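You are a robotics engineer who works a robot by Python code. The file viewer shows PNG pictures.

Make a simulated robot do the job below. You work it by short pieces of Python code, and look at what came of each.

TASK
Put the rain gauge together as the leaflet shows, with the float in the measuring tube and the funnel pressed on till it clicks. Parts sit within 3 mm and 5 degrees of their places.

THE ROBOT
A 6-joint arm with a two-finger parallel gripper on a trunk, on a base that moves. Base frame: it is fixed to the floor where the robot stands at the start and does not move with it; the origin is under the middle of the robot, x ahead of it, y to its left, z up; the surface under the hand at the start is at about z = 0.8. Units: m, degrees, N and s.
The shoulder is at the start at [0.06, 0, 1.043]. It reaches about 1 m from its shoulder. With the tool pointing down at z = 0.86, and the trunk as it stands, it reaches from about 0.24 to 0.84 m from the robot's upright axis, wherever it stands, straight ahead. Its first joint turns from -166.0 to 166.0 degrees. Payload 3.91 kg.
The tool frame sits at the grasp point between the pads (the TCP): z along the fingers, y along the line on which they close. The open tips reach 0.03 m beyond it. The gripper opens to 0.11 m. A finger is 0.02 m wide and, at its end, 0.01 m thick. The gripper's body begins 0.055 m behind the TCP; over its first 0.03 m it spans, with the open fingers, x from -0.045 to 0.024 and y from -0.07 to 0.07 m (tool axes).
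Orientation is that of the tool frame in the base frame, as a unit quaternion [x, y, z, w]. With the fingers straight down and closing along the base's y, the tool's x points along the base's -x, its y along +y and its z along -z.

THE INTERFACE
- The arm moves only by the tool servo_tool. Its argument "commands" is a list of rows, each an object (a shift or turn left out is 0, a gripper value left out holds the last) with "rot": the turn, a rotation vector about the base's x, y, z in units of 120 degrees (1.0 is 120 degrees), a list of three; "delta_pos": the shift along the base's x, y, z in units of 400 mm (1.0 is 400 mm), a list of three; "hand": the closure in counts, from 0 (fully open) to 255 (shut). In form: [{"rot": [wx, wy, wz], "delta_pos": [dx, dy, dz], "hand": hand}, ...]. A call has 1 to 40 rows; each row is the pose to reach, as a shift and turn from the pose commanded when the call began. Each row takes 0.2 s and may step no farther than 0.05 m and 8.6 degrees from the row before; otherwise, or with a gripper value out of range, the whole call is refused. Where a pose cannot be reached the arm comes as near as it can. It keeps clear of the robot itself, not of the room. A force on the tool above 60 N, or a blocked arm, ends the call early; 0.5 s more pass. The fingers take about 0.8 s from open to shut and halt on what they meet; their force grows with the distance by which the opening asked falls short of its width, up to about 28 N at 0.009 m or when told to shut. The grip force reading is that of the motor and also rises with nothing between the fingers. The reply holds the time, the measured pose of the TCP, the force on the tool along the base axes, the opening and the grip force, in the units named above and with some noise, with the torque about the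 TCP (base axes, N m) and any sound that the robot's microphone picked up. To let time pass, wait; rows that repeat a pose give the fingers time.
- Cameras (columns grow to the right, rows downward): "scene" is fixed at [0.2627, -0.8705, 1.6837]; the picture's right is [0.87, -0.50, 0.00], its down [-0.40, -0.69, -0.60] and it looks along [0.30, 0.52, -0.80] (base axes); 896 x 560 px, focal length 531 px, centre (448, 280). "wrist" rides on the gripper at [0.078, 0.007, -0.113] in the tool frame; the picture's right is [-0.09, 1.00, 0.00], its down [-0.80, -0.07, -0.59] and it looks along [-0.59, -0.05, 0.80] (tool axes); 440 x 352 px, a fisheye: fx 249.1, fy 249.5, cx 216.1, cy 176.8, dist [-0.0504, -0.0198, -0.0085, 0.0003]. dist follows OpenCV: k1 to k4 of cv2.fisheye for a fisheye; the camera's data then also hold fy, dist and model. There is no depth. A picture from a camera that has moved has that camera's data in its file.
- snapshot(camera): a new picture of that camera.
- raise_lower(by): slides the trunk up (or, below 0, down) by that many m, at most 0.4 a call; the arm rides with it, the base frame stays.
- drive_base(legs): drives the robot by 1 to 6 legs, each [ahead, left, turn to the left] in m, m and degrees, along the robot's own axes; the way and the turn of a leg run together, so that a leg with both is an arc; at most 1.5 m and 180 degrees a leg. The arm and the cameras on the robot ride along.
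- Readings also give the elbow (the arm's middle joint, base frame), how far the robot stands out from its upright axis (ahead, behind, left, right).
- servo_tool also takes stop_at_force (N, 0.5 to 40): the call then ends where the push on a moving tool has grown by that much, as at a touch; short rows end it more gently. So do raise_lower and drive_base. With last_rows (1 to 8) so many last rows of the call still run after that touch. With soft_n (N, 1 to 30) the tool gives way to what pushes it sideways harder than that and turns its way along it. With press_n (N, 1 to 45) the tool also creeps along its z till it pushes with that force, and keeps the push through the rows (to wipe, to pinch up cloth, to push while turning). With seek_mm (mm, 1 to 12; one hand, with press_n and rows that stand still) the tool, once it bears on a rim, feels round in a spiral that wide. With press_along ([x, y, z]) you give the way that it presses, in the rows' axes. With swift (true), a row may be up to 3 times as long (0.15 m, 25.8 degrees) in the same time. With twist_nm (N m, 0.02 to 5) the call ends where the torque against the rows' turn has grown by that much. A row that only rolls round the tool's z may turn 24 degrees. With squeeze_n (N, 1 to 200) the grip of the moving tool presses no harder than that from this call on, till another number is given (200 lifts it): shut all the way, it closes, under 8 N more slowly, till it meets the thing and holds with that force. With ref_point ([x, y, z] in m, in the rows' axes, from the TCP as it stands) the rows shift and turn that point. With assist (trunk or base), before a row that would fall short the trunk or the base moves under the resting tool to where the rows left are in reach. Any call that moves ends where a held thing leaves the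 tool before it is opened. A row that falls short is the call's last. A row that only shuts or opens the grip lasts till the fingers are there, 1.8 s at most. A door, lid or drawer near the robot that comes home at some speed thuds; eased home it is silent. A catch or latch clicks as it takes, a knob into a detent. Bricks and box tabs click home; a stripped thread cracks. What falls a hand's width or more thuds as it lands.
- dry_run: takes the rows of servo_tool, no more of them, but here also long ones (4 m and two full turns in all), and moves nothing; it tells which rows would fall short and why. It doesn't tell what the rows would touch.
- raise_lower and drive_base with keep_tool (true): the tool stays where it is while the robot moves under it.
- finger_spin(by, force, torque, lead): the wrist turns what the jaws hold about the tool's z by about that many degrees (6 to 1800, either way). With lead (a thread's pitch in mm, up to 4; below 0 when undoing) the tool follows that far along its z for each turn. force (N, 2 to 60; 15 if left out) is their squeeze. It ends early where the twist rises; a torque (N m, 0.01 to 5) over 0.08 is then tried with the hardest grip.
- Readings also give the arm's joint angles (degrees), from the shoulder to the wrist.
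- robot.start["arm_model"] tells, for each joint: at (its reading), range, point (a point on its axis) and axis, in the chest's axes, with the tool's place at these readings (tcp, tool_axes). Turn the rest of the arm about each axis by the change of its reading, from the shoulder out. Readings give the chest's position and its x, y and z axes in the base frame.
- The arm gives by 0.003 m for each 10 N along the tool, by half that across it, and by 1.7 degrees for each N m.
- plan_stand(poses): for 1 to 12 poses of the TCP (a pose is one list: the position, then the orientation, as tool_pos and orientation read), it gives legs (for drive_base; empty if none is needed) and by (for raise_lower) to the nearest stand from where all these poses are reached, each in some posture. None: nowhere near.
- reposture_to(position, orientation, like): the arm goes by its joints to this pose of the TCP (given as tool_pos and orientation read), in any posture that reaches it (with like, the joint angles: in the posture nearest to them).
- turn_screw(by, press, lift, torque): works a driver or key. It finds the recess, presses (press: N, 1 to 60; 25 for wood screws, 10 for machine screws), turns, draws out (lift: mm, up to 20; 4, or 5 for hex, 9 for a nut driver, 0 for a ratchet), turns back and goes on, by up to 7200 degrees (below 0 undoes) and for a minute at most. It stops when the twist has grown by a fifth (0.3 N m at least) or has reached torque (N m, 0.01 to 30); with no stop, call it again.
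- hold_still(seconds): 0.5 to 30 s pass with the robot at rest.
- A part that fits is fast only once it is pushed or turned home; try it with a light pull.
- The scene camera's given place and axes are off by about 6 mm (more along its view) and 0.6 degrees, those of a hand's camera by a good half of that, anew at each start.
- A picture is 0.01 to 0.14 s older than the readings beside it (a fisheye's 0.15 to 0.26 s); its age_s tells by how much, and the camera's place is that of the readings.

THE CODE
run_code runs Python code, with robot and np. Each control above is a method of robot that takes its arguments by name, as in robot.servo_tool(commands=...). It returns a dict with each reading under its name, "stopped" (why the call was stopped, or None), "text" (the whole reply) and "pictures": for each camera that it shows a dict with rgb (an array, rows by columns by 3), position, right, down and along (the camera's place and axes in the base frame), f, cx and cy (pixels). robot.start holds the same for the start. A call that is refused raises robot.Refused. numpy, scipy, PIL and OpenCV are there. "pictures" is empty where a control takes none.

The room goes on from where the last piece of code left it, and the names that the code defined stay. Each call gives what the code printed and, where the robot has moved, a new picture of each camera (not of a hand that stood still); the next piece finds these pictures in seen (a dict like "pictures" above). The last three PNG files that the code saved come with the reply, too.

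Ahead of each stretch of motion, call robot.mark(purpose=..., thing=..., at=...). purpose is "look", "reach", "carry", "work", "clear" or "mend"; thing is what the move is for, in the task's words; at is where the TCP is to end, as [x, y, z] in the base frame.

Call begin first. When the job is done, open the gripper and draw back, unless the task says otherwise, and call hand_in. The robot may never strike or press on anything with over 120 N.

Request:
begin()

```text
The code runs in /workdir/runs/start0.
time_s: 0.0
tool_pos: [0.4796, 0.16, 1.0842]
orientation: [-0.001, 1.0, 0.0, 0.001]
force: [-0.4, 0.2, -0.2]
moment: [0.02, -0.04, 0.01]
grip_width: 0.1099
finger_force: 0.0
joint angles: [-29.3, 22.9, 0.0, 86.8, 0.0, 70.3, 29.3]
elbow: [0.1669, 0.0568, 1.4582]
trunk travel left (down, up): [-0.458, 0.082]
robot x, y, heading: [-0.0011, 0.0012, 0.0]
stands out: [0.528, 0.28, 0.28, 0.28]
chest position: [0.0004, 0.0008, 1.0425]
chest axes: [[1.0, 0.0, -0.0007], [0.0, 1.0, -0.0006], [0.0007, 0.0006, 1.0]]
at 0 s; pictures: scene, wrist
```

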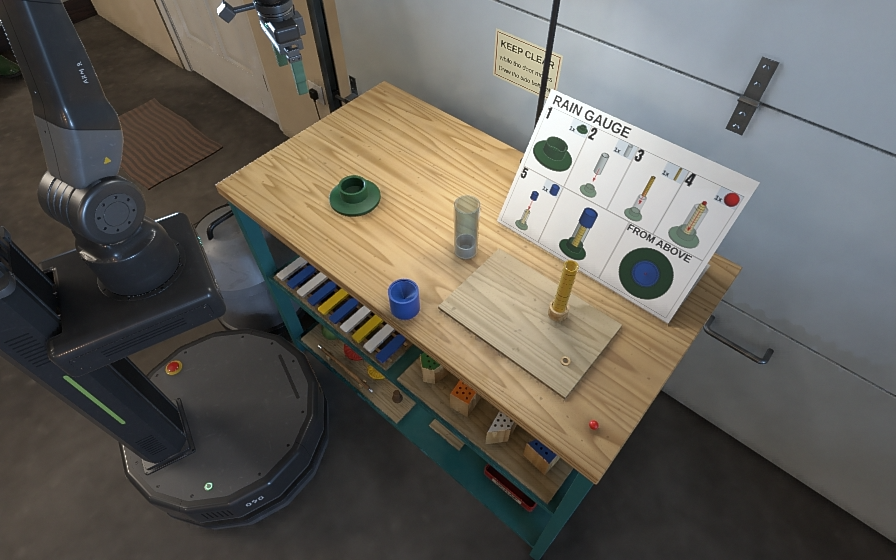

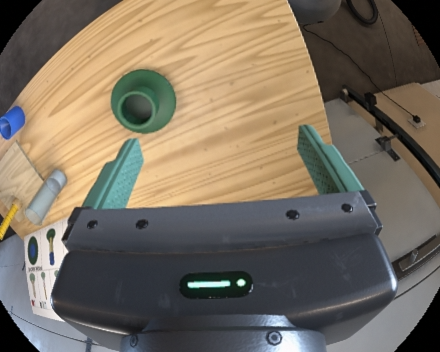

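```python
from PIL import Image
import cv2, os
print(robot.start.keys())
P=robot.start['pictures']
for k,v in P.items():
    print(k,{a:b for a,b in v.items() if a!='rgb'})
print(robot.start['arm_model'])
def crop(p,box,s,name):
    im=Image.fromarray(np.asarray(p['rgb'] if isinstance(p,dict) else p).astype(np.uint8)).crop(box)
    im=im.resize((int(im.width*s),int(im.height*s)),Image.BICUBIC); im.save(name)
crop(P['scene'],(490,80,770,330),4,'a.png')
crop(P['scene'],(320,160,640,440),3.5,'b.png')
```

```text
dict_keys(['stopped', 'text', 'time_s', 'tool_pos', 'orientation', 'force', 'moment', 'grip_width', 'finger_force', 'joint angles', 'elbow', 'trunk travel left (down, up)', 'robot x, y, heading', 'stands out', 'chest position', 'chest axes', 'pictures', 'arm_model'])
scene {'position': array([ 0.2627, -0.8705,  1.6837]), 'right': array([ 0.8667, -0.4988,  0.    ]), 'down': array([-0.3975, -0.6907, -0.6041]), 'along': array([ 0.3013,  0.5236, -0.7969]), 'f': 531.4, 'cx': 448.0, 'cy': 280.0, 'age_s': 0.026}
wrist {'position': array([0.4007, 0.1685, 1.1974]), 'right': array([ 8.790e-02,  9.961e-01, -6.000e-04]), 'down': array([ 0.8005, -0.0703,  0.5952]), 'along': array([ 0.5928, -0.0528, -0.8036]), 'f': 249.1, 'cx': 216.1, 'cy': 176.8, 'fy': 249.5, 'dist': array([-0.0504, -0.0198, -0.0085,  0.0003]), 'model': 'fisheye', 'age_s': 0.244}
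{'at': [-29.29, 22.9, 0.0, 86.83, 0.0, 70.27, 29.28], 'range': [[-164.0, 164.0], [-84.0, 118.0], [0.0, 0.0], [2.0, 152.0], [-164.0, 164.0], [-115.0, 115.0], [-172.0, 172.0]], 'point': [[0.0594, -0.0005, -0.1798], [0.0593, -0.0006, 0.0002], [0.103, 0.0239, 0.119], [0.1647, 0.0585, 0.4158], [0.2446, 0.1033, 0.33], [0.4775, 0.1593, 0.2475], [0.4776, 0.1593, 0.1775]], 'axis': [[0.0007, 0.0006, -1.0], [-0.4892, 0.8722, 0.0002], [0.0, 0.0, 0.0], [-0.4892, 0.8722, 0.0002], [0.8212, 0.4607, -0.3367], [-0.4892, 0.8722, 0.0002], [0.0007, 0.0006, -1.0]], 'slides': [False, False, False, False, False, False, False], 'tcp': [0.4777, 0.1594, 0.0425], 'tool_axes': [[-1.0, -0.0001, -0.0007], [-0.0001, 1.0, 0.0006], [0.0007, 0.0006, -1.0]]}
at 0 s; pictures: a.png, b.png
```

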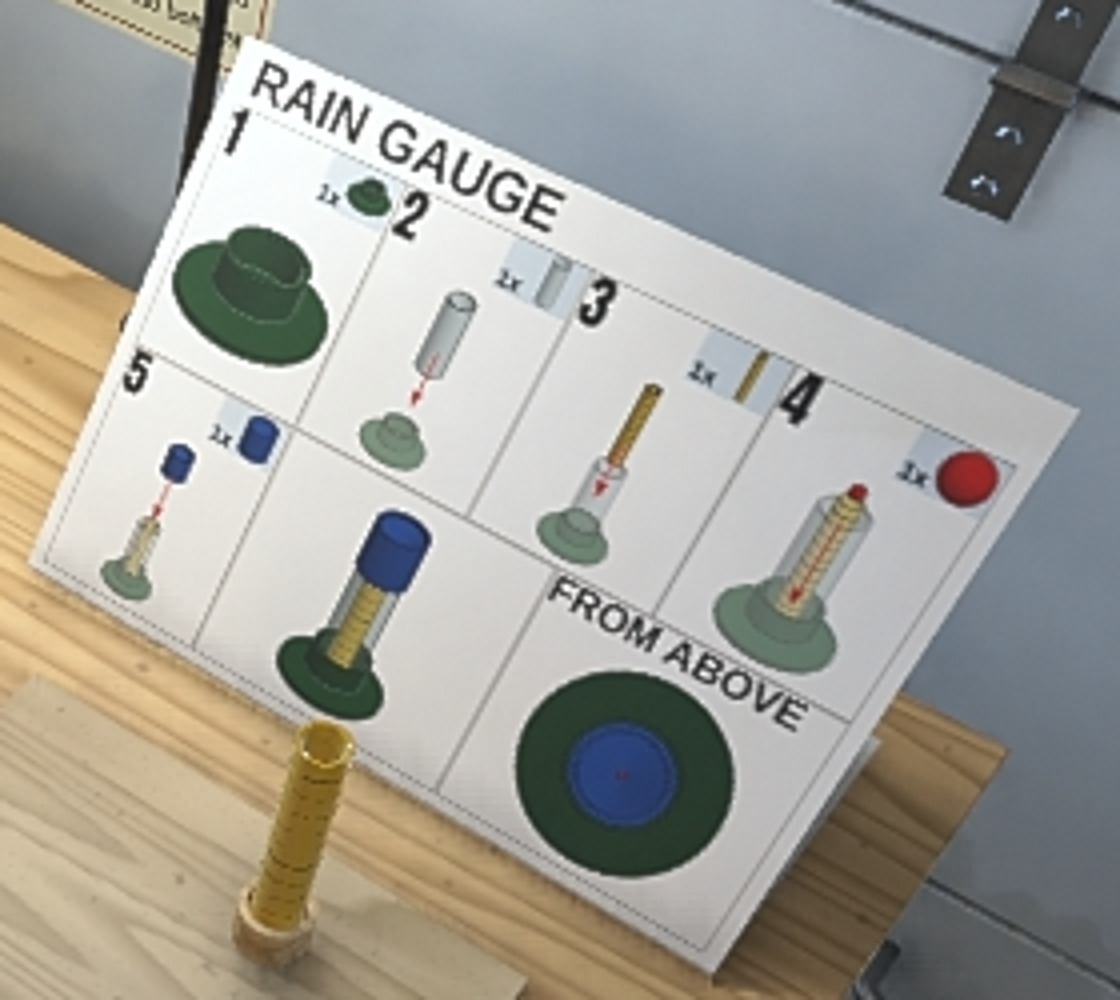

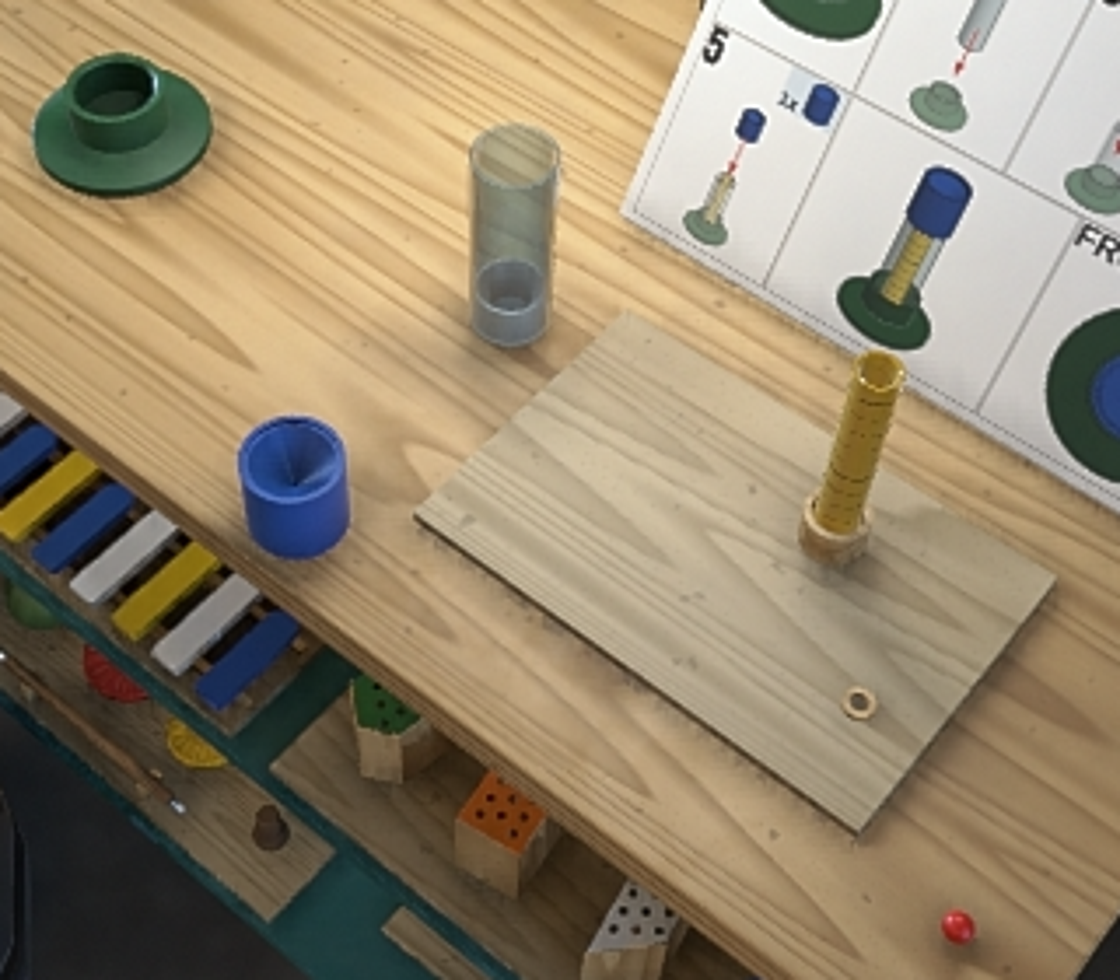

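```python
def avg(cam,n=6):
    ims=[];
    for i in range(n):
        r=robot.snapshot(camera=cam); p=r['pictures'][cam]; ims.append(p['rgb'].astype(float))
    p=dict(p); p['rgb']=np.clip(np.mean(ims,0),0,255); p['t']=r.get('time_s')
    return p
S0=avg('scene'); W0=avg('wrist'); print(S0['t'],W0['t'])
def mont(p,boxes,s,name):
    ims=[Image.fromarray(np.asarray(p['rgb']).astype(np.uint8)).crop(b) for b in boxes]
    ims=[i.resize((i.width*s,i.height*s),Image.BICUBIC) for i in ims]
    o=Image.new('RGB',(sum(i.width for i in ims),max(i.height for i in ims))); x=0
    for i in ims: o.paste(i,(x,0)); x+=i.width
    o.save(name)
mont(S0,[(325,165,385,225),(445,190,490,270)],12,'a.png')
mont(S0,[(380,270,425,330),(540,255,585,330),(580,410,610,440)],11,'b.png')
crop(W0,(0,0,440,352),3,'c.png')
```

```text
None None
at 0 s; pictures: a.png, b.png, c.png
```

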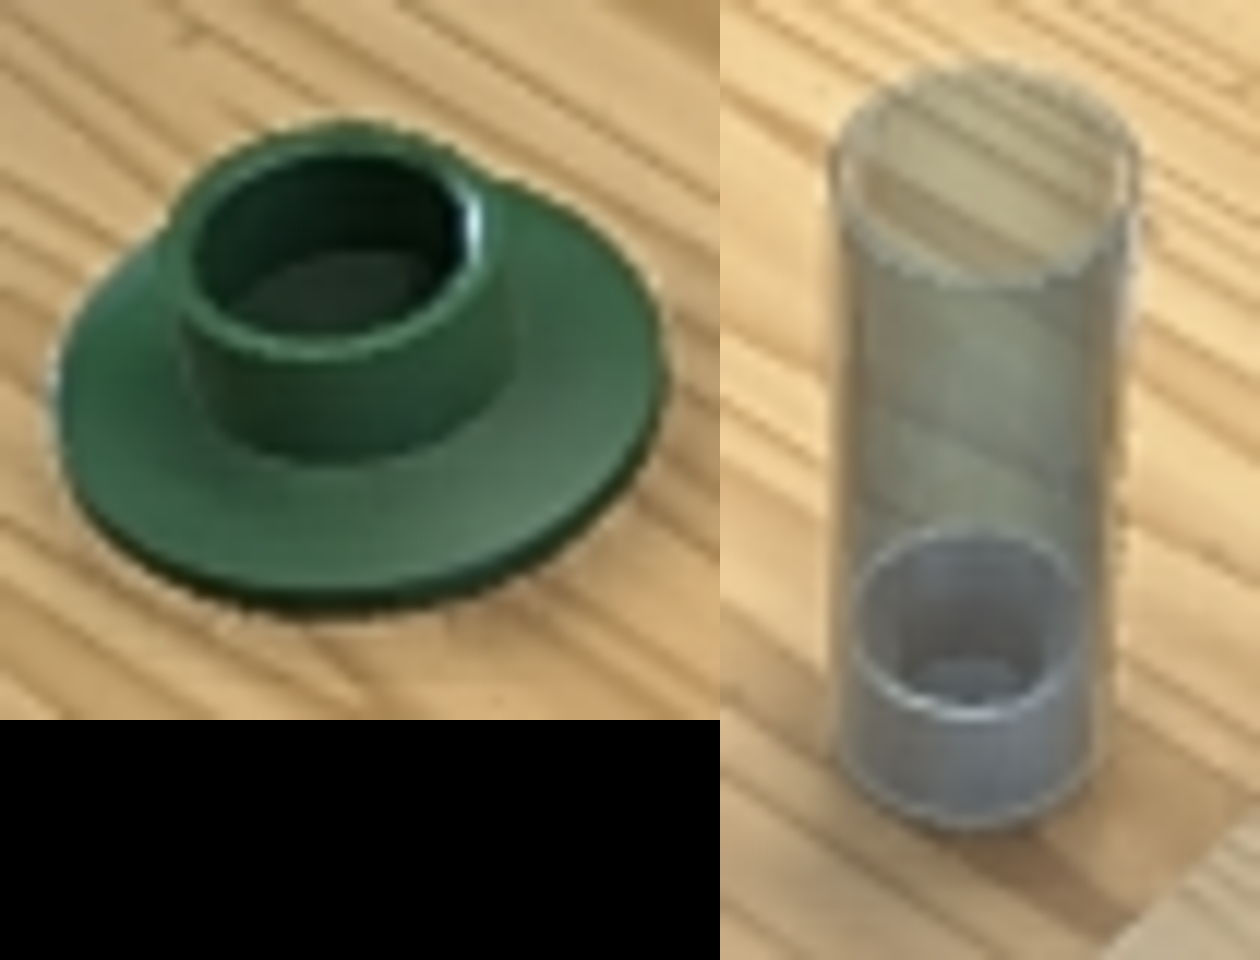

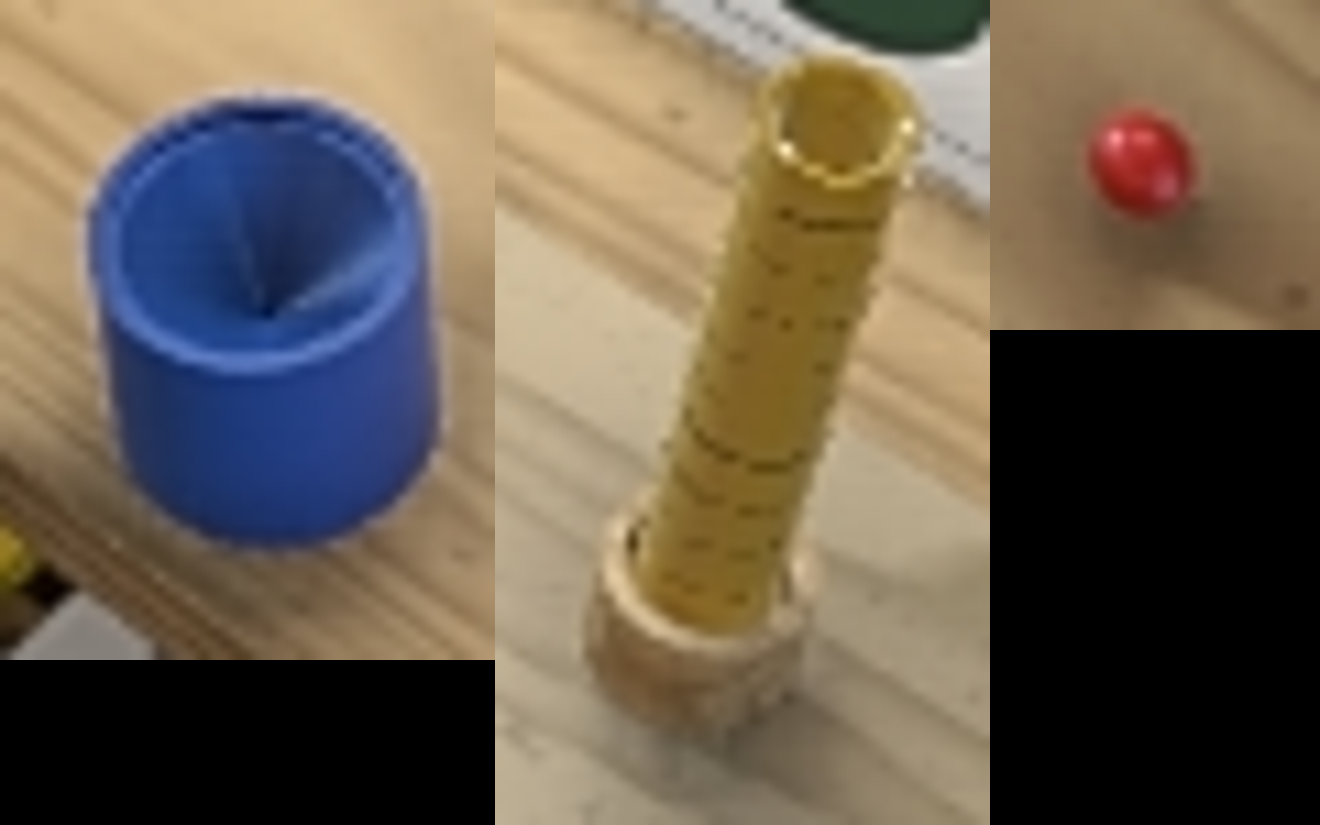

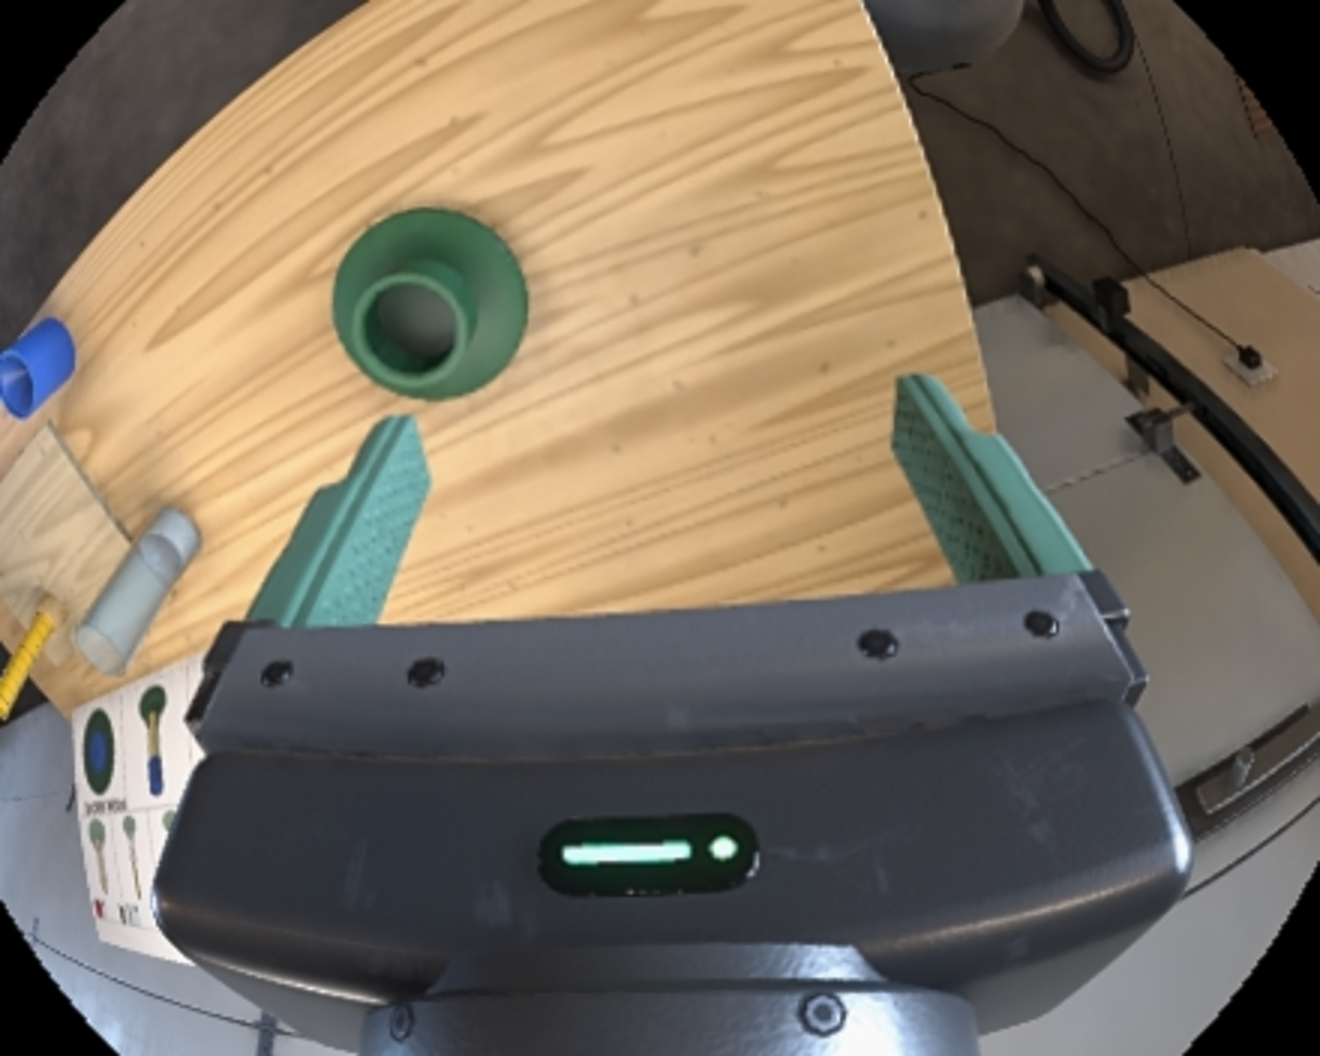

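```python
from scipy.optimize import least_squares
from scipy.spatial.transform import Rotation as Rot
from PIL import ImageDraw
np.set_printoptions(precision=4,suppress=True)
def camR(p): return np.array([p['right'],p['down'],p['along']],float)
def proj(p,X):
    X=np.atleast_2d(X); c=(X-p['position'])@camR(p).T
    if p.get('model')=='fisheye':
        r=np.hypot(c[:,0],c[:,1]); th=np.arctan2(r,c[:,2]); k=p['dist']
        td=th*(1+k[0]*th**2+k[1]*th**4+k[2]*th**6+k[3]*th**8)
        return np.c_[p['cx']+p['f']*td*c[:,0]/r,p['cy']+p['fy']*td*c[:,1]/r]
    return np.c_[p['cx']+p['f']*c[:,0]/c[:,2],p['cy']+p['f']*c[:,1]/c[:,2]]
def ray(p,u,v):
    if p.get('model')=='fisheye':
        x=(u-p['cx'])/p['f']; y=(v-p['cy'])/p['fy']; td=np.hypot(x,y); k=p['dist']; th=td
        for i in range(30):
            th=td/(1+k[0]*th**2+k[1]*th**4+k[2]*th**6+k[3]*th**8)
        d=np.array([np.sin(th)*x/td,np.sin(th)*y/td,np.cos(th)])
    else: d=np.array([(u-p['cx'])/p['f'],(v-p['cy'])/p['f'],1])
    d=d@camR(p); return d/np.linalg.norm(d)
def onz(p,u,v,z):
    d=ray(p,u,v); return p['position']+d*(z-p['position'][2])/d[2]
def tri(obs):
    A=np.zeros((3,3)); b=np.zeros(3); L=[]
    for p,u,v in obs:
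        d=ray(p,u,v); M=np.eye(3)-np.outer(d,d); A+=M; b+=M@p['position']; L.append((M,p['position']))
    X=np.linalg.solve(A,b); return X,[round(float(np.linalg.norm(M@(X-o))),4) for M,o in L]
print('base rim',tri([(S0,325+333/12,165+243/12),(W0,409/3,329/3)]))
print('base disc',tri([(S0,325+360/12,165+385/12),(W0,430/3,303/3)]))
print('cyl top',tri([(S0,445+(985-720)/12,190+173/12),(W0,102/3,650/3)]))
print('cyl bottom',tri([(S0,445+(970-720)/12,190+725/12),(W0,177/3,533/3)]))
print('funnel top',tri([(S0,380+258/11,270+233/11),(W0,14/3,384/3)]))
print('tube foot',tri([(S0,540+(708-495)/11,255+572/11),(W0,45/3,617/3)]))
print('tube top',tri([(S0,540+(838-495)/11,255+120/11),(W0,-2/3,710/3)]))
print('board corner',tri([(S0,320+415/3.5,160+515/3.5),(W0,50/3,423/3)]))
print('table corner',onz(S0,217,184,.8),onz(S0,385,82,.8),onz(S0,742,265,.8),onz(S0,597,479,.8))
print('ball',onz(S0,580+(1141-990)/11,410+163/11,.808))
print('leaflet',onz(S0,498,221,.8),onz(S0,668,323,.8))
```

```text
base rim (array([0.5253, 0.0305, 0.8393]), [0.0029, 0.0029])
base disc (array([0.5251, 0.0318, 0.8005]), [0.0035, 0.0035])
cyl top (array([ 0.6694, -0.2352,  0.9332]), [0.0035, 0.0035])
cyl bottom (array([ 0.67  , -0.237 ,  0.7954]), [0.0028, 0.0028])
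funnel top (array([ 0.4869, -0.3039,  0.8503]), [0.0025, 0.0025])
tube foot (array([ 0.7368, -0.4741,  0.8252]), [0.0052, 0.0052])
tube top (array([ 0.7391, -0.4732,  0.9534]), [0.0027, 0.0027])
board corner (array([ 0.5452, -0.3386,  0.7976]), [0.0017, 0.0017])
table corner [0.258  0.2412 0.8   ] [0.7984 0.4278 0.8   ] [ 1.1602 -0.5678  0.8   ] [ 0.6043 -0.7625  0.8   ]
ball [ 0.6549 -0.6896  0.808 ]
leaflet [ 0.7797 -0.2005  0.8   ] [ 0.9188 -0.5976  0.8   ]
at 0 s; pictures: none, as the robot has not moved
```

```python
def show(r,keys=('stopped','time_s','tool_pos','orientation','force','moment','grip_width','finger_force')):
    print({k:(np.round(r[k],4).tolist() if isinstance(r.get(k),(list,np.ndarray)) else r.get(k)) for k in keys})
robot.mark(purpose='reach',thing='clear outer cylinder',at=[0.54,-0.14,1.084])
r=robot.drive_base(legs=[[0.06,-0.30,0]])
print(r['text'])
W1=avg('wrist'); S1=avg('scene')
print({a:b for a,b in W1.items() if a!='rgb'}); print({a:b for a,b in S1.items() if a!='rgb'})
crop(W1,(0,0,440,260),3,'c.png')
for i in range(4):
    q=robot.snapshot(camera='wrist'); print(q['pictures']['wrist']['position'],q['pictures']['wrist']['along'])
print(q['text'])
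```

```text
time_s: 2.2
tool_pos: [0.5398, -0.1414, 1.0843]
orientation: [0.003, 1.0, -0.001, -0.001]
force: [-0.6, 0.5, 0.5]
moment: [-0.01, 0.01, -0.02]
grip_width: 0.1099
finger_force: 0.0
joint angles: [-29.3, 23.0, 0.0, 86.7, 0.0, 70.3, 29.3]
elbow: [0.2264, -0.2424, 1.4576]
trunk travel left (down, up): [-0.458, 0.082]
robot x, y, heading: [0.0575, -0.297, -0.2]
stands out: [0.528, 0.28, 0.28, 0.28]
chest position: [0.0599, -0.2998, 1.0432]
chest axes: [[1.0, -0.0043, -0.0006], [0.0043, 1.0, -0.001], [0.0006, 0.001, 1.0]]
{'position': array([ 0.4608, -0.1336,  1.1968]), 'right': array([ 0.0909,  0.9958, -0.0024]), 'down': array([ 0.8012, -0.0718,  0.5941]), 'along': array([ 0.5915, -0.0559, -0.8044]), 'f': 249.1, 'cx': 216.1, 'cy': 176.8, 'fy': 249.5, 'dist': array([-0.0504, -0.0198, -0.0085,  0.0003]), 'model': 'fisheye', 'age_s': 0.243, 't': None}
{'position': array([ 0.2627, -0.8705,  1.6837]), 'right': array([ 0.8667, -0.4988,  0.    ]), 'down': array([-0.3975, -0.6907, -0.6041]), 'along': array([ 0.3013,  0.5236, -0.7969]), 'f': 531.4, 'cx': 448.0, 'cy': 280.0, 'age_s': 0.025, 't': None}
[ 0.4608 -0.1336  1.1968] [ 0.5915 -0.0559 -0.8044]
[ 0.4608 -0.1336  1.1968] [ 0.5915 -0.0559 -0.8044]
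[ 0.4608 -0.1336  1.1968] [ 0.5915 -0.0559 -0.8044]
[ 0.4608 -0.1336  1.1968] [ 0.5915 -0.0559 -0.8044]
taken
at 2 s; pictures: scene, wrist, c.png
```

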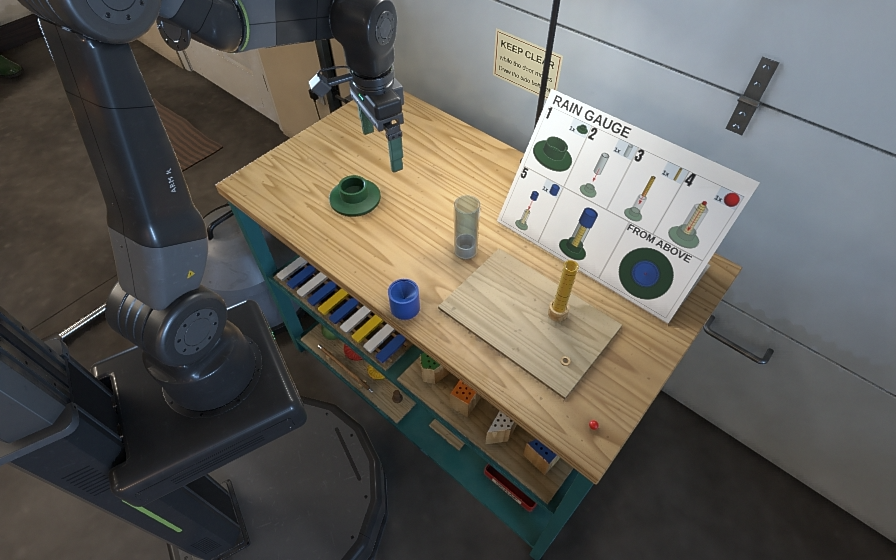

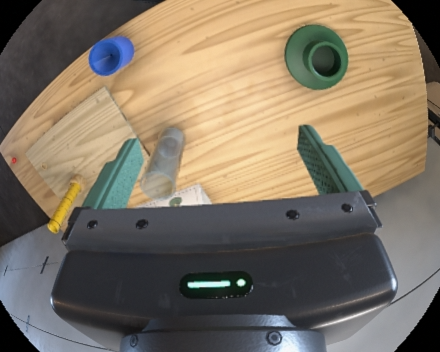

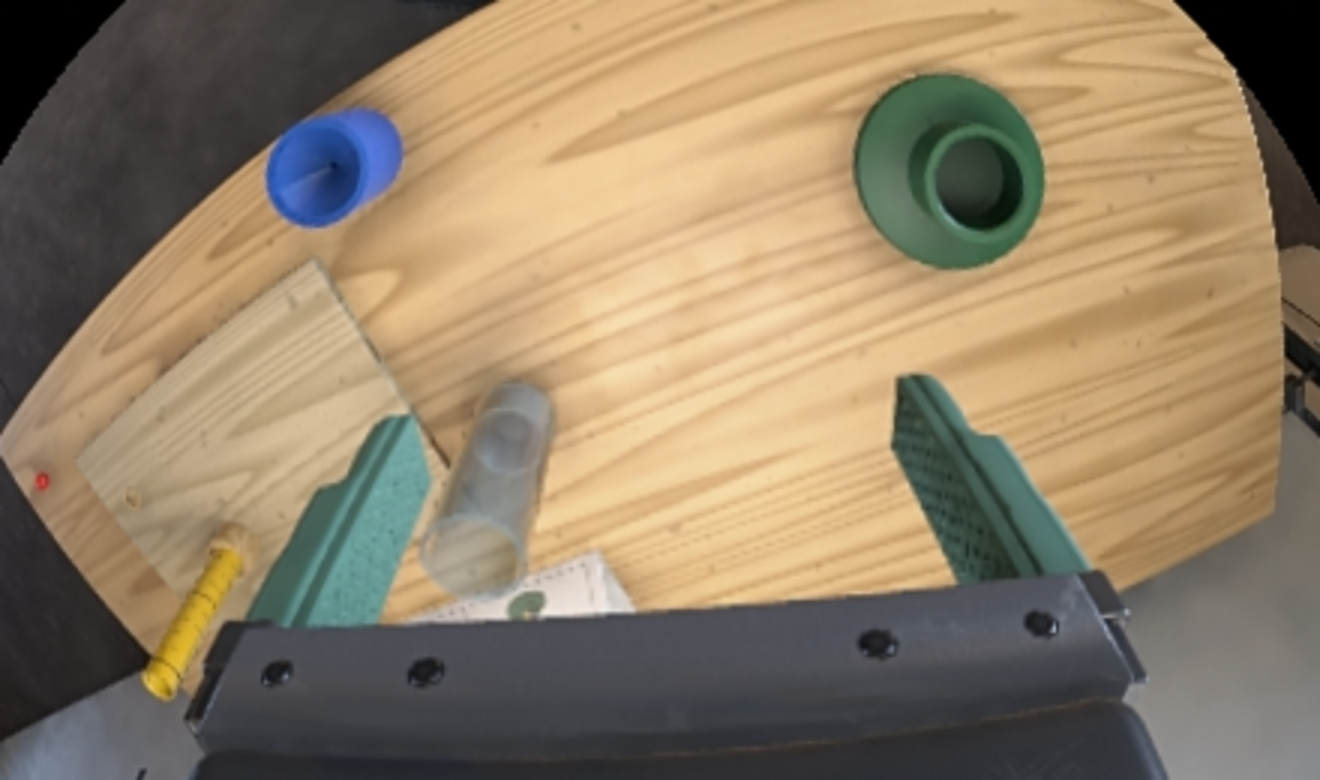

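```python
from scipy.ndimage import map_coordinates, gaussian_filter
def ortho(p,z,x0,x1,y0,y1,res=0.001):
    xs=np.arange(x0,x1,res); ys=np.arange(y0,y1,res); X,Y=np.meshgrid(xs,ys,indexing='ij')
    uv=proj(p,np.c_[X.ravel(),Y.ravel(),np.full(X.size,z)])-0.5
    return cv2.remap(np.asarray(p['rgb'],np.float32),uv[:,0].reshape(X.shape).astype(np.float32),uv[:,1].reshape(X.shape).astype(np.float32),cv2.INTER_CUBIC)
o=[ortho(p,0.8,0.25,0.9,-0.75,0.45) for p in (S0,W0,W1)]
for n,i in zip('abc',o): Image.fromarray(np.clip(i,0,255).astype(np.uint8)).save(n+'.png')
```

```text
at 2 s; pictures: a.png, b.png, c.png
```

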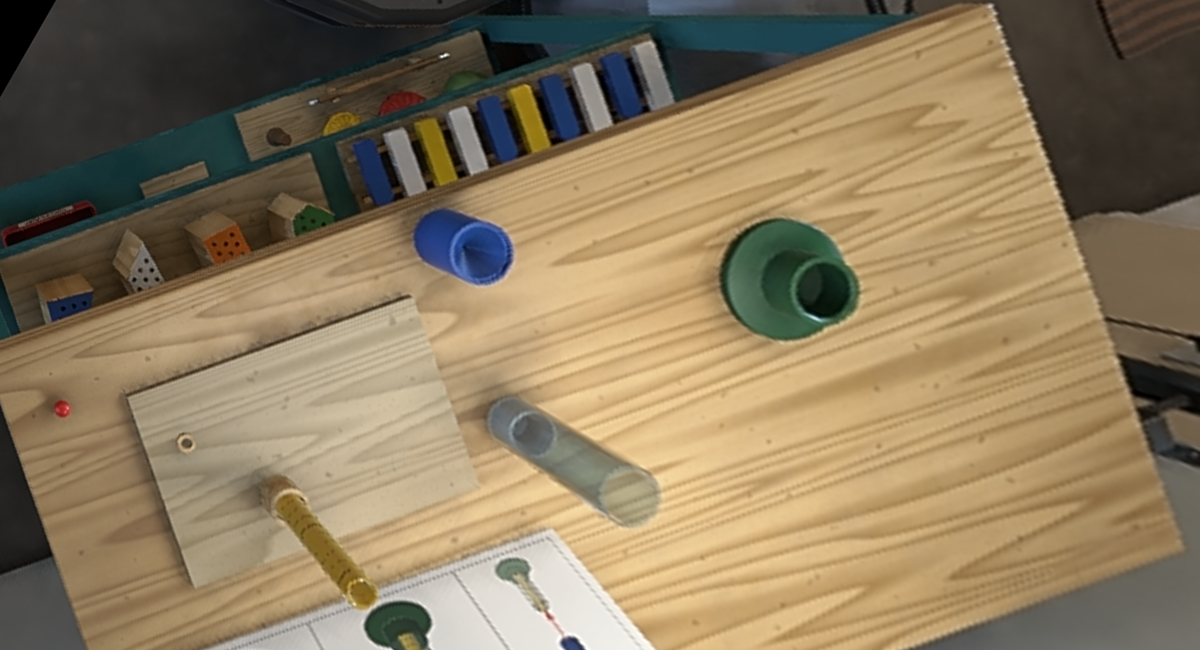

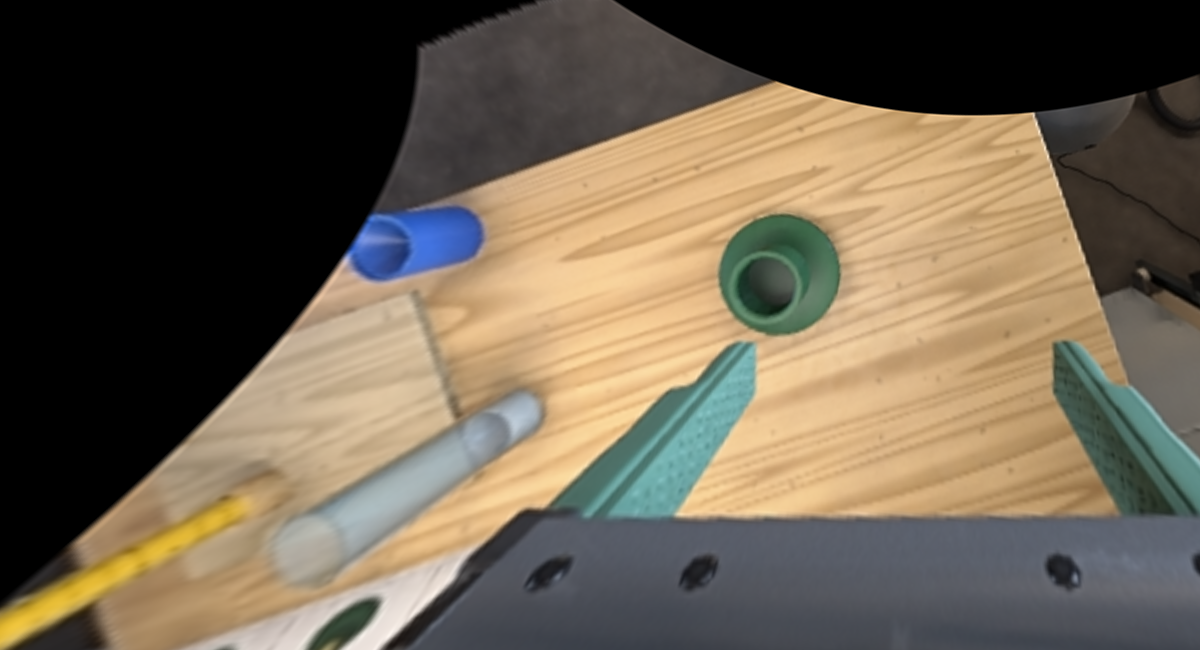

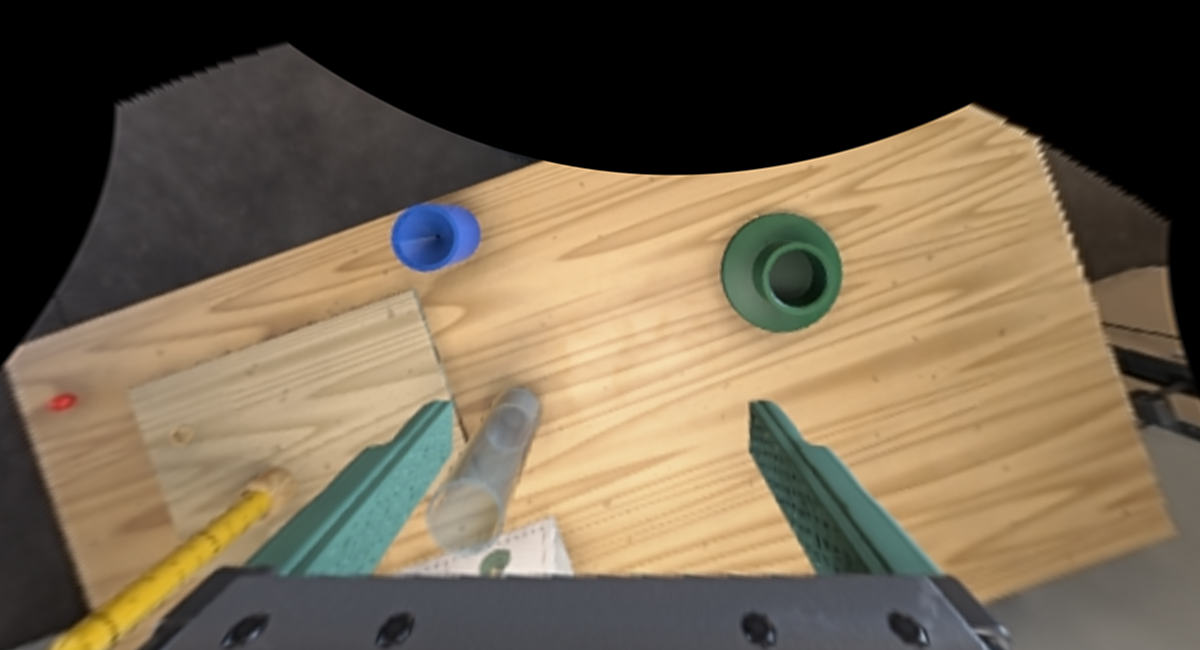

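```python
V={'S0':S0,'W0':W0,'W1':W1}
cal={'w':np.zeros(6),'s':np.zeros(6),'z':0.797,'v':{}}
def corr(p,name=None,c=None):
    c=c or cal
    q=dict(p); R=camR(p); u,s,vt=np.linalg.svd(R); R=u@vt
    fish=p.get('model')=='fisheye'
    e=c['w'] if fish else c['s']
    pos=np.array(p['position'],float)
    if fish and name in c['v']:
        n=c['v'][name]; dR=Rot.from_rotvec(n[:3]).as_matrix()
        tcp=pos+0.1373*R[2]
        pos=tcp+dR@(pos-tcp)+n[3:]; R=R@dR.T
    pos=pos+e[3:]@R
    R=Rot.from_rotvec(e[:3]).as_matrix().T@R
    q['position']=pos; q['right'],q['down'],q['along']=R
    return q
def C(n): return corr(V[n],n)
G=(0.25,0.95,-0.78,0.45)
boardpoly=np.array([[0.545,-0.338],[0.733,-0.271],[0.836,-0.556],[0.644,-0.624]])
tablepoly=np.array([[0.258,0.241],[0.79,0.425],[1.16,-0.568],[0.604,-0.7625]])
def polymask(poly,shape):
    m=np.zeros(shape,np.uint8); cv2.fillPoly(m,[np.c_[(poly[:,1]-G[2])*1000,(poly[:,0]-G[0])*1000].astype(np.int32)],1); return m
def prep(n):
    p=C(n); o=ortho(p,cal['z'],*G)
    R_,G_,B_=[gaussian_filter(o[...,i],1.0) for i in range(3)]
    m=(R_>90)&(G_/(R_+1)>0.62)&(G_/(R_+1)<0.93)&(B_/(R_+1)<0.78)&(B_/(R_+1)>0.36)
    m&=polymask(tablepoly,m.shape)>0
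    m&=cv2.dilate(polymask(boardpoly,m.shape),np.ones((17,17)))==0
    g=np.log(np.clip(o.mean(2),10,None)); mf=cv2.erode(m.astype(np.uint8),np.ones((7,7))).astype(float)
    h=gaussian_filter(g,1.3)-gaussian_filter(g*mf,5)/(gaussian_filter(mf,5)+1e-6)
    return p,(h*mf).astype(np.float32),mf>0
M={}
def match(a,b,hw=22,sr=12,thr=0.8):
    pa,ha,ma=prep(a); pb,hb,mb=prep(b); out=[]
    gx,gy=np.gradient(ha)
    for i in range(hw+sr,ha.shape[0]-hw-sr-1,22):
        for j in range(hw+sr,ha.shape[1]-hw-sr-1,22):
            sl=np.s_[i-hw:i+hw+1,j-hw:j+hw+1]
            if ma[sl].mean()<0.995 or mb[sl].mean()<0.995: continue
            cc=cv2.matchTemplate(hb[i-hw-sr:i+hw+sr+1,j-hw-sr:j+hw+sr+1],ha[sl],cv2.TM_CCOEFF_NORMED)
            k=np.unravel_index(cc.argmax(),cc.shape)
            if cc.max()<thr or min(k)==0 or max(k)==2*sr: continue
            d=np.array(k,float)-sr; J=np.c_[gx[sl].ravel(),gy[sl].ravel()]; H=J.T@J; I,Jj=np.mgrid[sl]; t=ha[sl]-ha[sl].mean()
            for it in range(12):
                w=map_coordinates(hb,[I+d[0],Jj+d[1]],order=1); w=w-w.mean(); w*=t.std()/w.std()
                d-=np.linalg.solve(H,J.T@(w-t).ravel())
            cov=np.linalg.inv(H)*((w-t)**2).mean()*40+np.eye(2)*0.08**2
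            Wt=np.linalg.cholesky(np.linalg.inv(cov)).T*1000
            X=np.array([G[0]+i*.001,G[2]+j*.001,cal['z']])
            ua=proj(pa,X)[0]; ub=proj(pb,X+np.r_[d*.001,0])[0]
            out.append((camR(pa)@ray(pa,*ua),camR(pb)@ray(pb,*ub),Wt))
    if len(out)>2: M[(a,b)]=[np.array(x) for x in zip(*out)]
    return len(out)
extra=[]
def BA():
    ws=sorted({n for k in M for n in k if n[0]=='W'})
    def un(x): return {'w':x[:6],'s':x[6:12],'z':x[12],'v':{n:x[13+6*i:19+6*i] for i,n in enumerate(ws)}}
    def res(x,rep=False):
        c=un(x); cs={n:corr(V[n],n,c) for k in M for n in k}; R=[]
        for (a,b),(da,db,Wt) in M.items():
            P_=[]
            for n,d in ((a,da),(b,db)):
                D=d@camR(cs[n]); o=cs[n]['position']; P_.append(o[:2]+D[:,:2]*((c['z']-o[2])/D[:,2])[:,None])
            e=np.einsum('nij,nj->ni',Wt,P_[0]-P_[1]).ravel()
            if rep: print(a,b,len(da),round(float(np.median(abs(e))),2),end='; ')
            R.append(0.5*np.sign(e)*np.sqrt(4*np.log1p(e**2/4)))
        R+=[c['w'][:3]/0.005,c['w'][3:]/0.0025,c['s'][:3]/0.01,c['s'][3:]/0.007,[(c['z']-0.8)/0.01]]
        for n in ws: R+=[c['v'][n][:3]/0.0015,c['v'][n][3:]/0.0004]
        for f in extra: R.append(f(c))
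        return np.concatenate(R)
    x0=np.concatenate([cal['w'],cal['s'],[cal['z']]]+[cal['v'].get(n,np.zeros(6)) for n in ws])
    s=least_squares(res,x0,x_scale=0.001); cal.update(un(s.x)); res(s.x,True)
    sd=np.sqrt(np.diag(np.linalg.inv(s.jac.T@s.jac)))
    print('\nw',cal['w'],sd[:6],'\ns',cal['s'],sd[6:12],'\nz',cal['z'],sd[12])
    for n in ws: print(n,cal['v'][n])
for it in range(2):
    for a,b in (('S0','W0'),('S0','W1'),('W0','W1')): match(a,b)
    BA()
```

```text
S0 W0 242 1.16; S0 W1 229 1.23; W0 W1 203 0.61; 
w [ 0.0007 -0.0005  0.0025 -0.0014  0.0008 -0.0019] [0.0011 0.0014 0.0016 0.0024 0.0023 0.0023] 
s [-0.001  -0.007   0.0053 -0.0016 -0.0017  0.0191] [0.0004 0.0011 0.0013 0.0027 0.0025 0.0028] 
z 0.7992527719356012 0.0024328833532238463
W0 [-0.0019  0.0005  0.0002 -0.0002 -0.0001 -0.0004]
W1 [ 0.0021 -0.0004 -0.0003  0.0002  0.      0.0005]
S0 W0 240 0.54; S0 W1 284 0.64; W0 W1 201 0.55; 
w [ 0.0012 -0.0006  0.0033 -0.0015  0.001  -0.0018] [0.0011 0.0014 0.0016 0.0024 0.0023 0.0023] 
s [-0.0004 -0.0061  0.0057 -0.0028 -0.0008  0.0193] [0.0003 0.001  0.0013 0.0027 0.0025 0.0028] 
z 0.7990832174138189 0.0024297616162471296
W0 [-0.0019  0.0004  0.0001 -0.0001  0.     -0.0003]
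W1 [ 0.0021 -0.0003 -0.0003  0.0001 -0.0001  0.0004]
at 2 s; pictures: none, as the robot has not moved
```

```python
def circ(x,y,z,r,a): return np.c_[x+r*np.cos(a),y+r*np.sin(a),np.full(len(a),z)]
def overlay(n,circles,box,s,gamma=1.0):
    p=C(n); a=np.asarray(p['rgb'],float); a=255*(a/255)**gamma
    im=Image.fromarray(a.astype(np.uint8)).crop(box); im=im.resize((im.width*s,im.height*s),Image.BICUBIC); d=ImageDraw.Draw(im)
    for c in circles:
        pts=circ(*c,np.linspace(0,2*np.pi,48,endpoint=False)) if np.ndim(c)==1 else c
        for u,v in (proj(p,pts)-box[:2])*s: d.ellipse([u-1.2,v-1.2,u+1.2,v+1.2],fill=(255,0,255))
    return im
def auto(n,circles,size=600,gamma=1.0,pad=6):
    p=C(n); uv=np.vstack([proj(p,circ(*c,np.linspace(0,6.28,24)) if np.ndim(c)==1 else c) for c in circles])
    box=tuple(int(x) for x in (*np.floor(uv.min(0)-pad),*np.ceil(uv.max(0)+pad)))
    s=max(1,int(size/max(box[2]-box[0],box[3]-box[1]))); print(n,box,s)
    return overlay(n,circles,box,s,gamma)
def row(ims,name):
    o=Image.new('RGB',(sum(i.width for i in ims),max(i.height for i in ims))); x=0
    for i in ims: o.paste(i,(x,0)); x+=i.width
    o.save(name)
def edges(p,uv,nrm,sr):
    ts=np.arange(-sr-0.5,sr+0.51,0.1); pts=uv[:,None,:]+ts[None,:,None]*nrm[:,None,:]-0.5
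    I=np.stack([map_coordinates(np.asarray(p['rgb'],float)[...,k],[pts[...,1],pts[...,0]],order=3,mode='nearest') for k in range(3)],-1)
    g=np.linalg.norm(I[:,10:]-I[:,:-10],axis=-1); k=g.argmax(1); ok=(k>0)&(k<g.shape[1]-1)&(g.max(1)>5)
    return uv+ts[5:-5][k][:,None]*nrm,ok
def fit(curves,x0,srs=(2.5,1.5,1.0),prior=None):
    # curves: list of (view, fn(x,cam)->Nx3 ordered pts)
    x=np.array(x0,float); cams={n:C(n) for n,_ in curves}
    for sr in srs:
        D=[]
        for n,f in curves:
            p=cams[n]; uv=proj(p,f(x,p)); t=np.gradient(uv,axis=0); nr=np.c_[t[:,1],-t[:,0]]; nr/=np.linalg.norm(nr,axis=1)[:,None]
            e,ok=edges(p,uv,nr,sr); D.append((p,f,e,nr,ok))
        def res(x):
            r=[((proj(p,f(x,p))-e)*nr).sum(1)[ok] for p,f,e,nr,ok in D]
            if prior is not None: r.append(np.atleast_1d(prior(x)))
            return np.concatenate(r)
        s=least_squares(res,x,loss='cauchy',f_scale=0.3,x_scale=0.001); x=s.x
    print('n',len(s.fun),'med',np.median(abs(s.fun)).round(2),x); return x
def arc(x,y,z,r,p,a0=-180,a1=180,n=48):
    b=np.arctan2(p['position'][1]-y,p['position'][0]-x); return circ(x,y,z,r,b+np.radians(np.linspace(a0,a1,n)))
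def side(x,y,z0,z1,r,p,sg,n=20):
    d=p['position'][:2]-[x,y]; b=np.arctan2(d[1],d[0])+sg*np.arccos(r/np.linalg.norm(d))
    return np.c_[np.full(n,x+r*np.cos(b)),np.full(n,y+r*np.sin(b)),np.linspace(z0,z1,n)]
s,w0,w1=C('S0'),C('W0'),C('W1')
print('base rim',tri([(s,325+333/12,165+243/12),(w0,409/3,329/3),(w1,978/3,183/3)]))
print('cyl top',tri([(s,445+(985-720)/12,190+173/12),(w0,102/3,650/3),(w1,474/3,555/3)]))
print('funnel top',tri([(s,380+258/11,270+233/11),(w0,14/3,384/3),(w1,315/3,172/3)]))
print('tube top',tri([(s,540+(838-495)/11,255+120/11),(w1,160/3,685/3)]))
print('tube foot',tri([(s,540+(708-495)/11,255+572/11),(w1,229/3,555/3)]))
print('ball',tri([(s,580+(1141-990)/11,410+163/11),(w1,42/3,481/3)]))
vs=('S0','W0','W1')
gb=fit([(n,lambda x,p:arc(x[0],x[1],x[2],x[3],p,100,260)) for n in vs]+[(n,lambda x,p:arc(x[0],x[1],cal['z'],x[3],p,-80,80)) for n in vs]+[(n,lambda x,p:arc(x[0],x[1],x[4],x[5],p)) for n in vs],[0.523,0.031,0.805,0.059,0.838,0.026])
cs=[(gb[0],gb[1],gb[2],gb[3]),(gb[0],gb[1],gb[4],gb[5])]
row([auto(n,cs,500,0.7) for n in vs],'a.png')
cy=fit([(n,lambda x,p:arc(x[0],x[1],x[2],x[3],p,100,260)) for n in vs]+[(n,lambda x,p:arc(x[0],x[1],cal['z'],x[3],p,-80,80)) for n in vs]+[(n,lambda x,p,sg=sg:side(x[0],x[1],.81,.92,x[3],p,sg)) for n in vs for sg in (1,-1)],[0.666,-0.234,0.935,0.024])
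cs=[(cy[0],cy[1],cy[2],cy[3]),(cy[0],cy[1],cal['z'],cy[3])]
row([auto(n,cs,650) for n in vs],'b.png')
fu=fit([(n,lambda x,p:arc(x[0],x[1],x[2],x[3],p,100,260)) for n in ('S0','W1')]+[(n,lambda x,p:arc(x[0],x[1],cal['z'],x[3],p,-80,80)) for n in vs]+[(n,lambda x,p,sg=sg:side(x[0],x[1],.805,.85,x[3],p,sg)) for n in vs for sg in (1,-1)],[0.485,-0.30,0.856,0.028])
cs=[(fu[0],fu[1],fu[2],fu[3]),(fu[0],fu[1],cal['z'],fu[3])]
row([auto(n,cs,500) for n in vs],'c.png')
```

```text
base rim (array([0.5212, 0.0287, 0.8413]), [0.001, 0.0006, 0.0009])
cyl top (array([ 0.6616, -0.2341,  0.9353]), [0.0008, 0.0004, 0.0011])
funnel top (array([ 0.482 , -0.3009,  0.8544]), [0.0007, 0.0007, 0.0005])
tube top (array([ 0.7297, -0.4671,  0.9545]), [0.0004, 0.0004])
tube foot (array([ 0.7278, -0.467 ,  0.828 ]), [0.0016, 0.0016])
ball (array([ 0.6451, -0.6781,  0.8077]), [0.0001, 0.0001])
n 422 med 0.19 [0.5213 0.0292 0.8094 0.0585 0.8411 0.0263]
S0 (323, 171, 386, 221) 7
W0 (104, 64, 182, 140) 6
W1 (280, 19, 355, 96) 6
n 321 med 0.27 [ 0.6625 -0.2339  0.937   0.0243]
S0 (448, 189, 486, 265) 8
W0 (19, 163, 74, 232) 9
W1 (135, 121, 192, 207) 7
n 352 med 0.1 [ 0.4825 -0.3006  0.8543  0.029 ]
S0 (381, 272, 427, 326) 9
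W0 (-8, 99, 32, 146) 10
W1 (82, 30, 140, 82) 8
at 2 s; pictures: a.png, b.png, c.png
```

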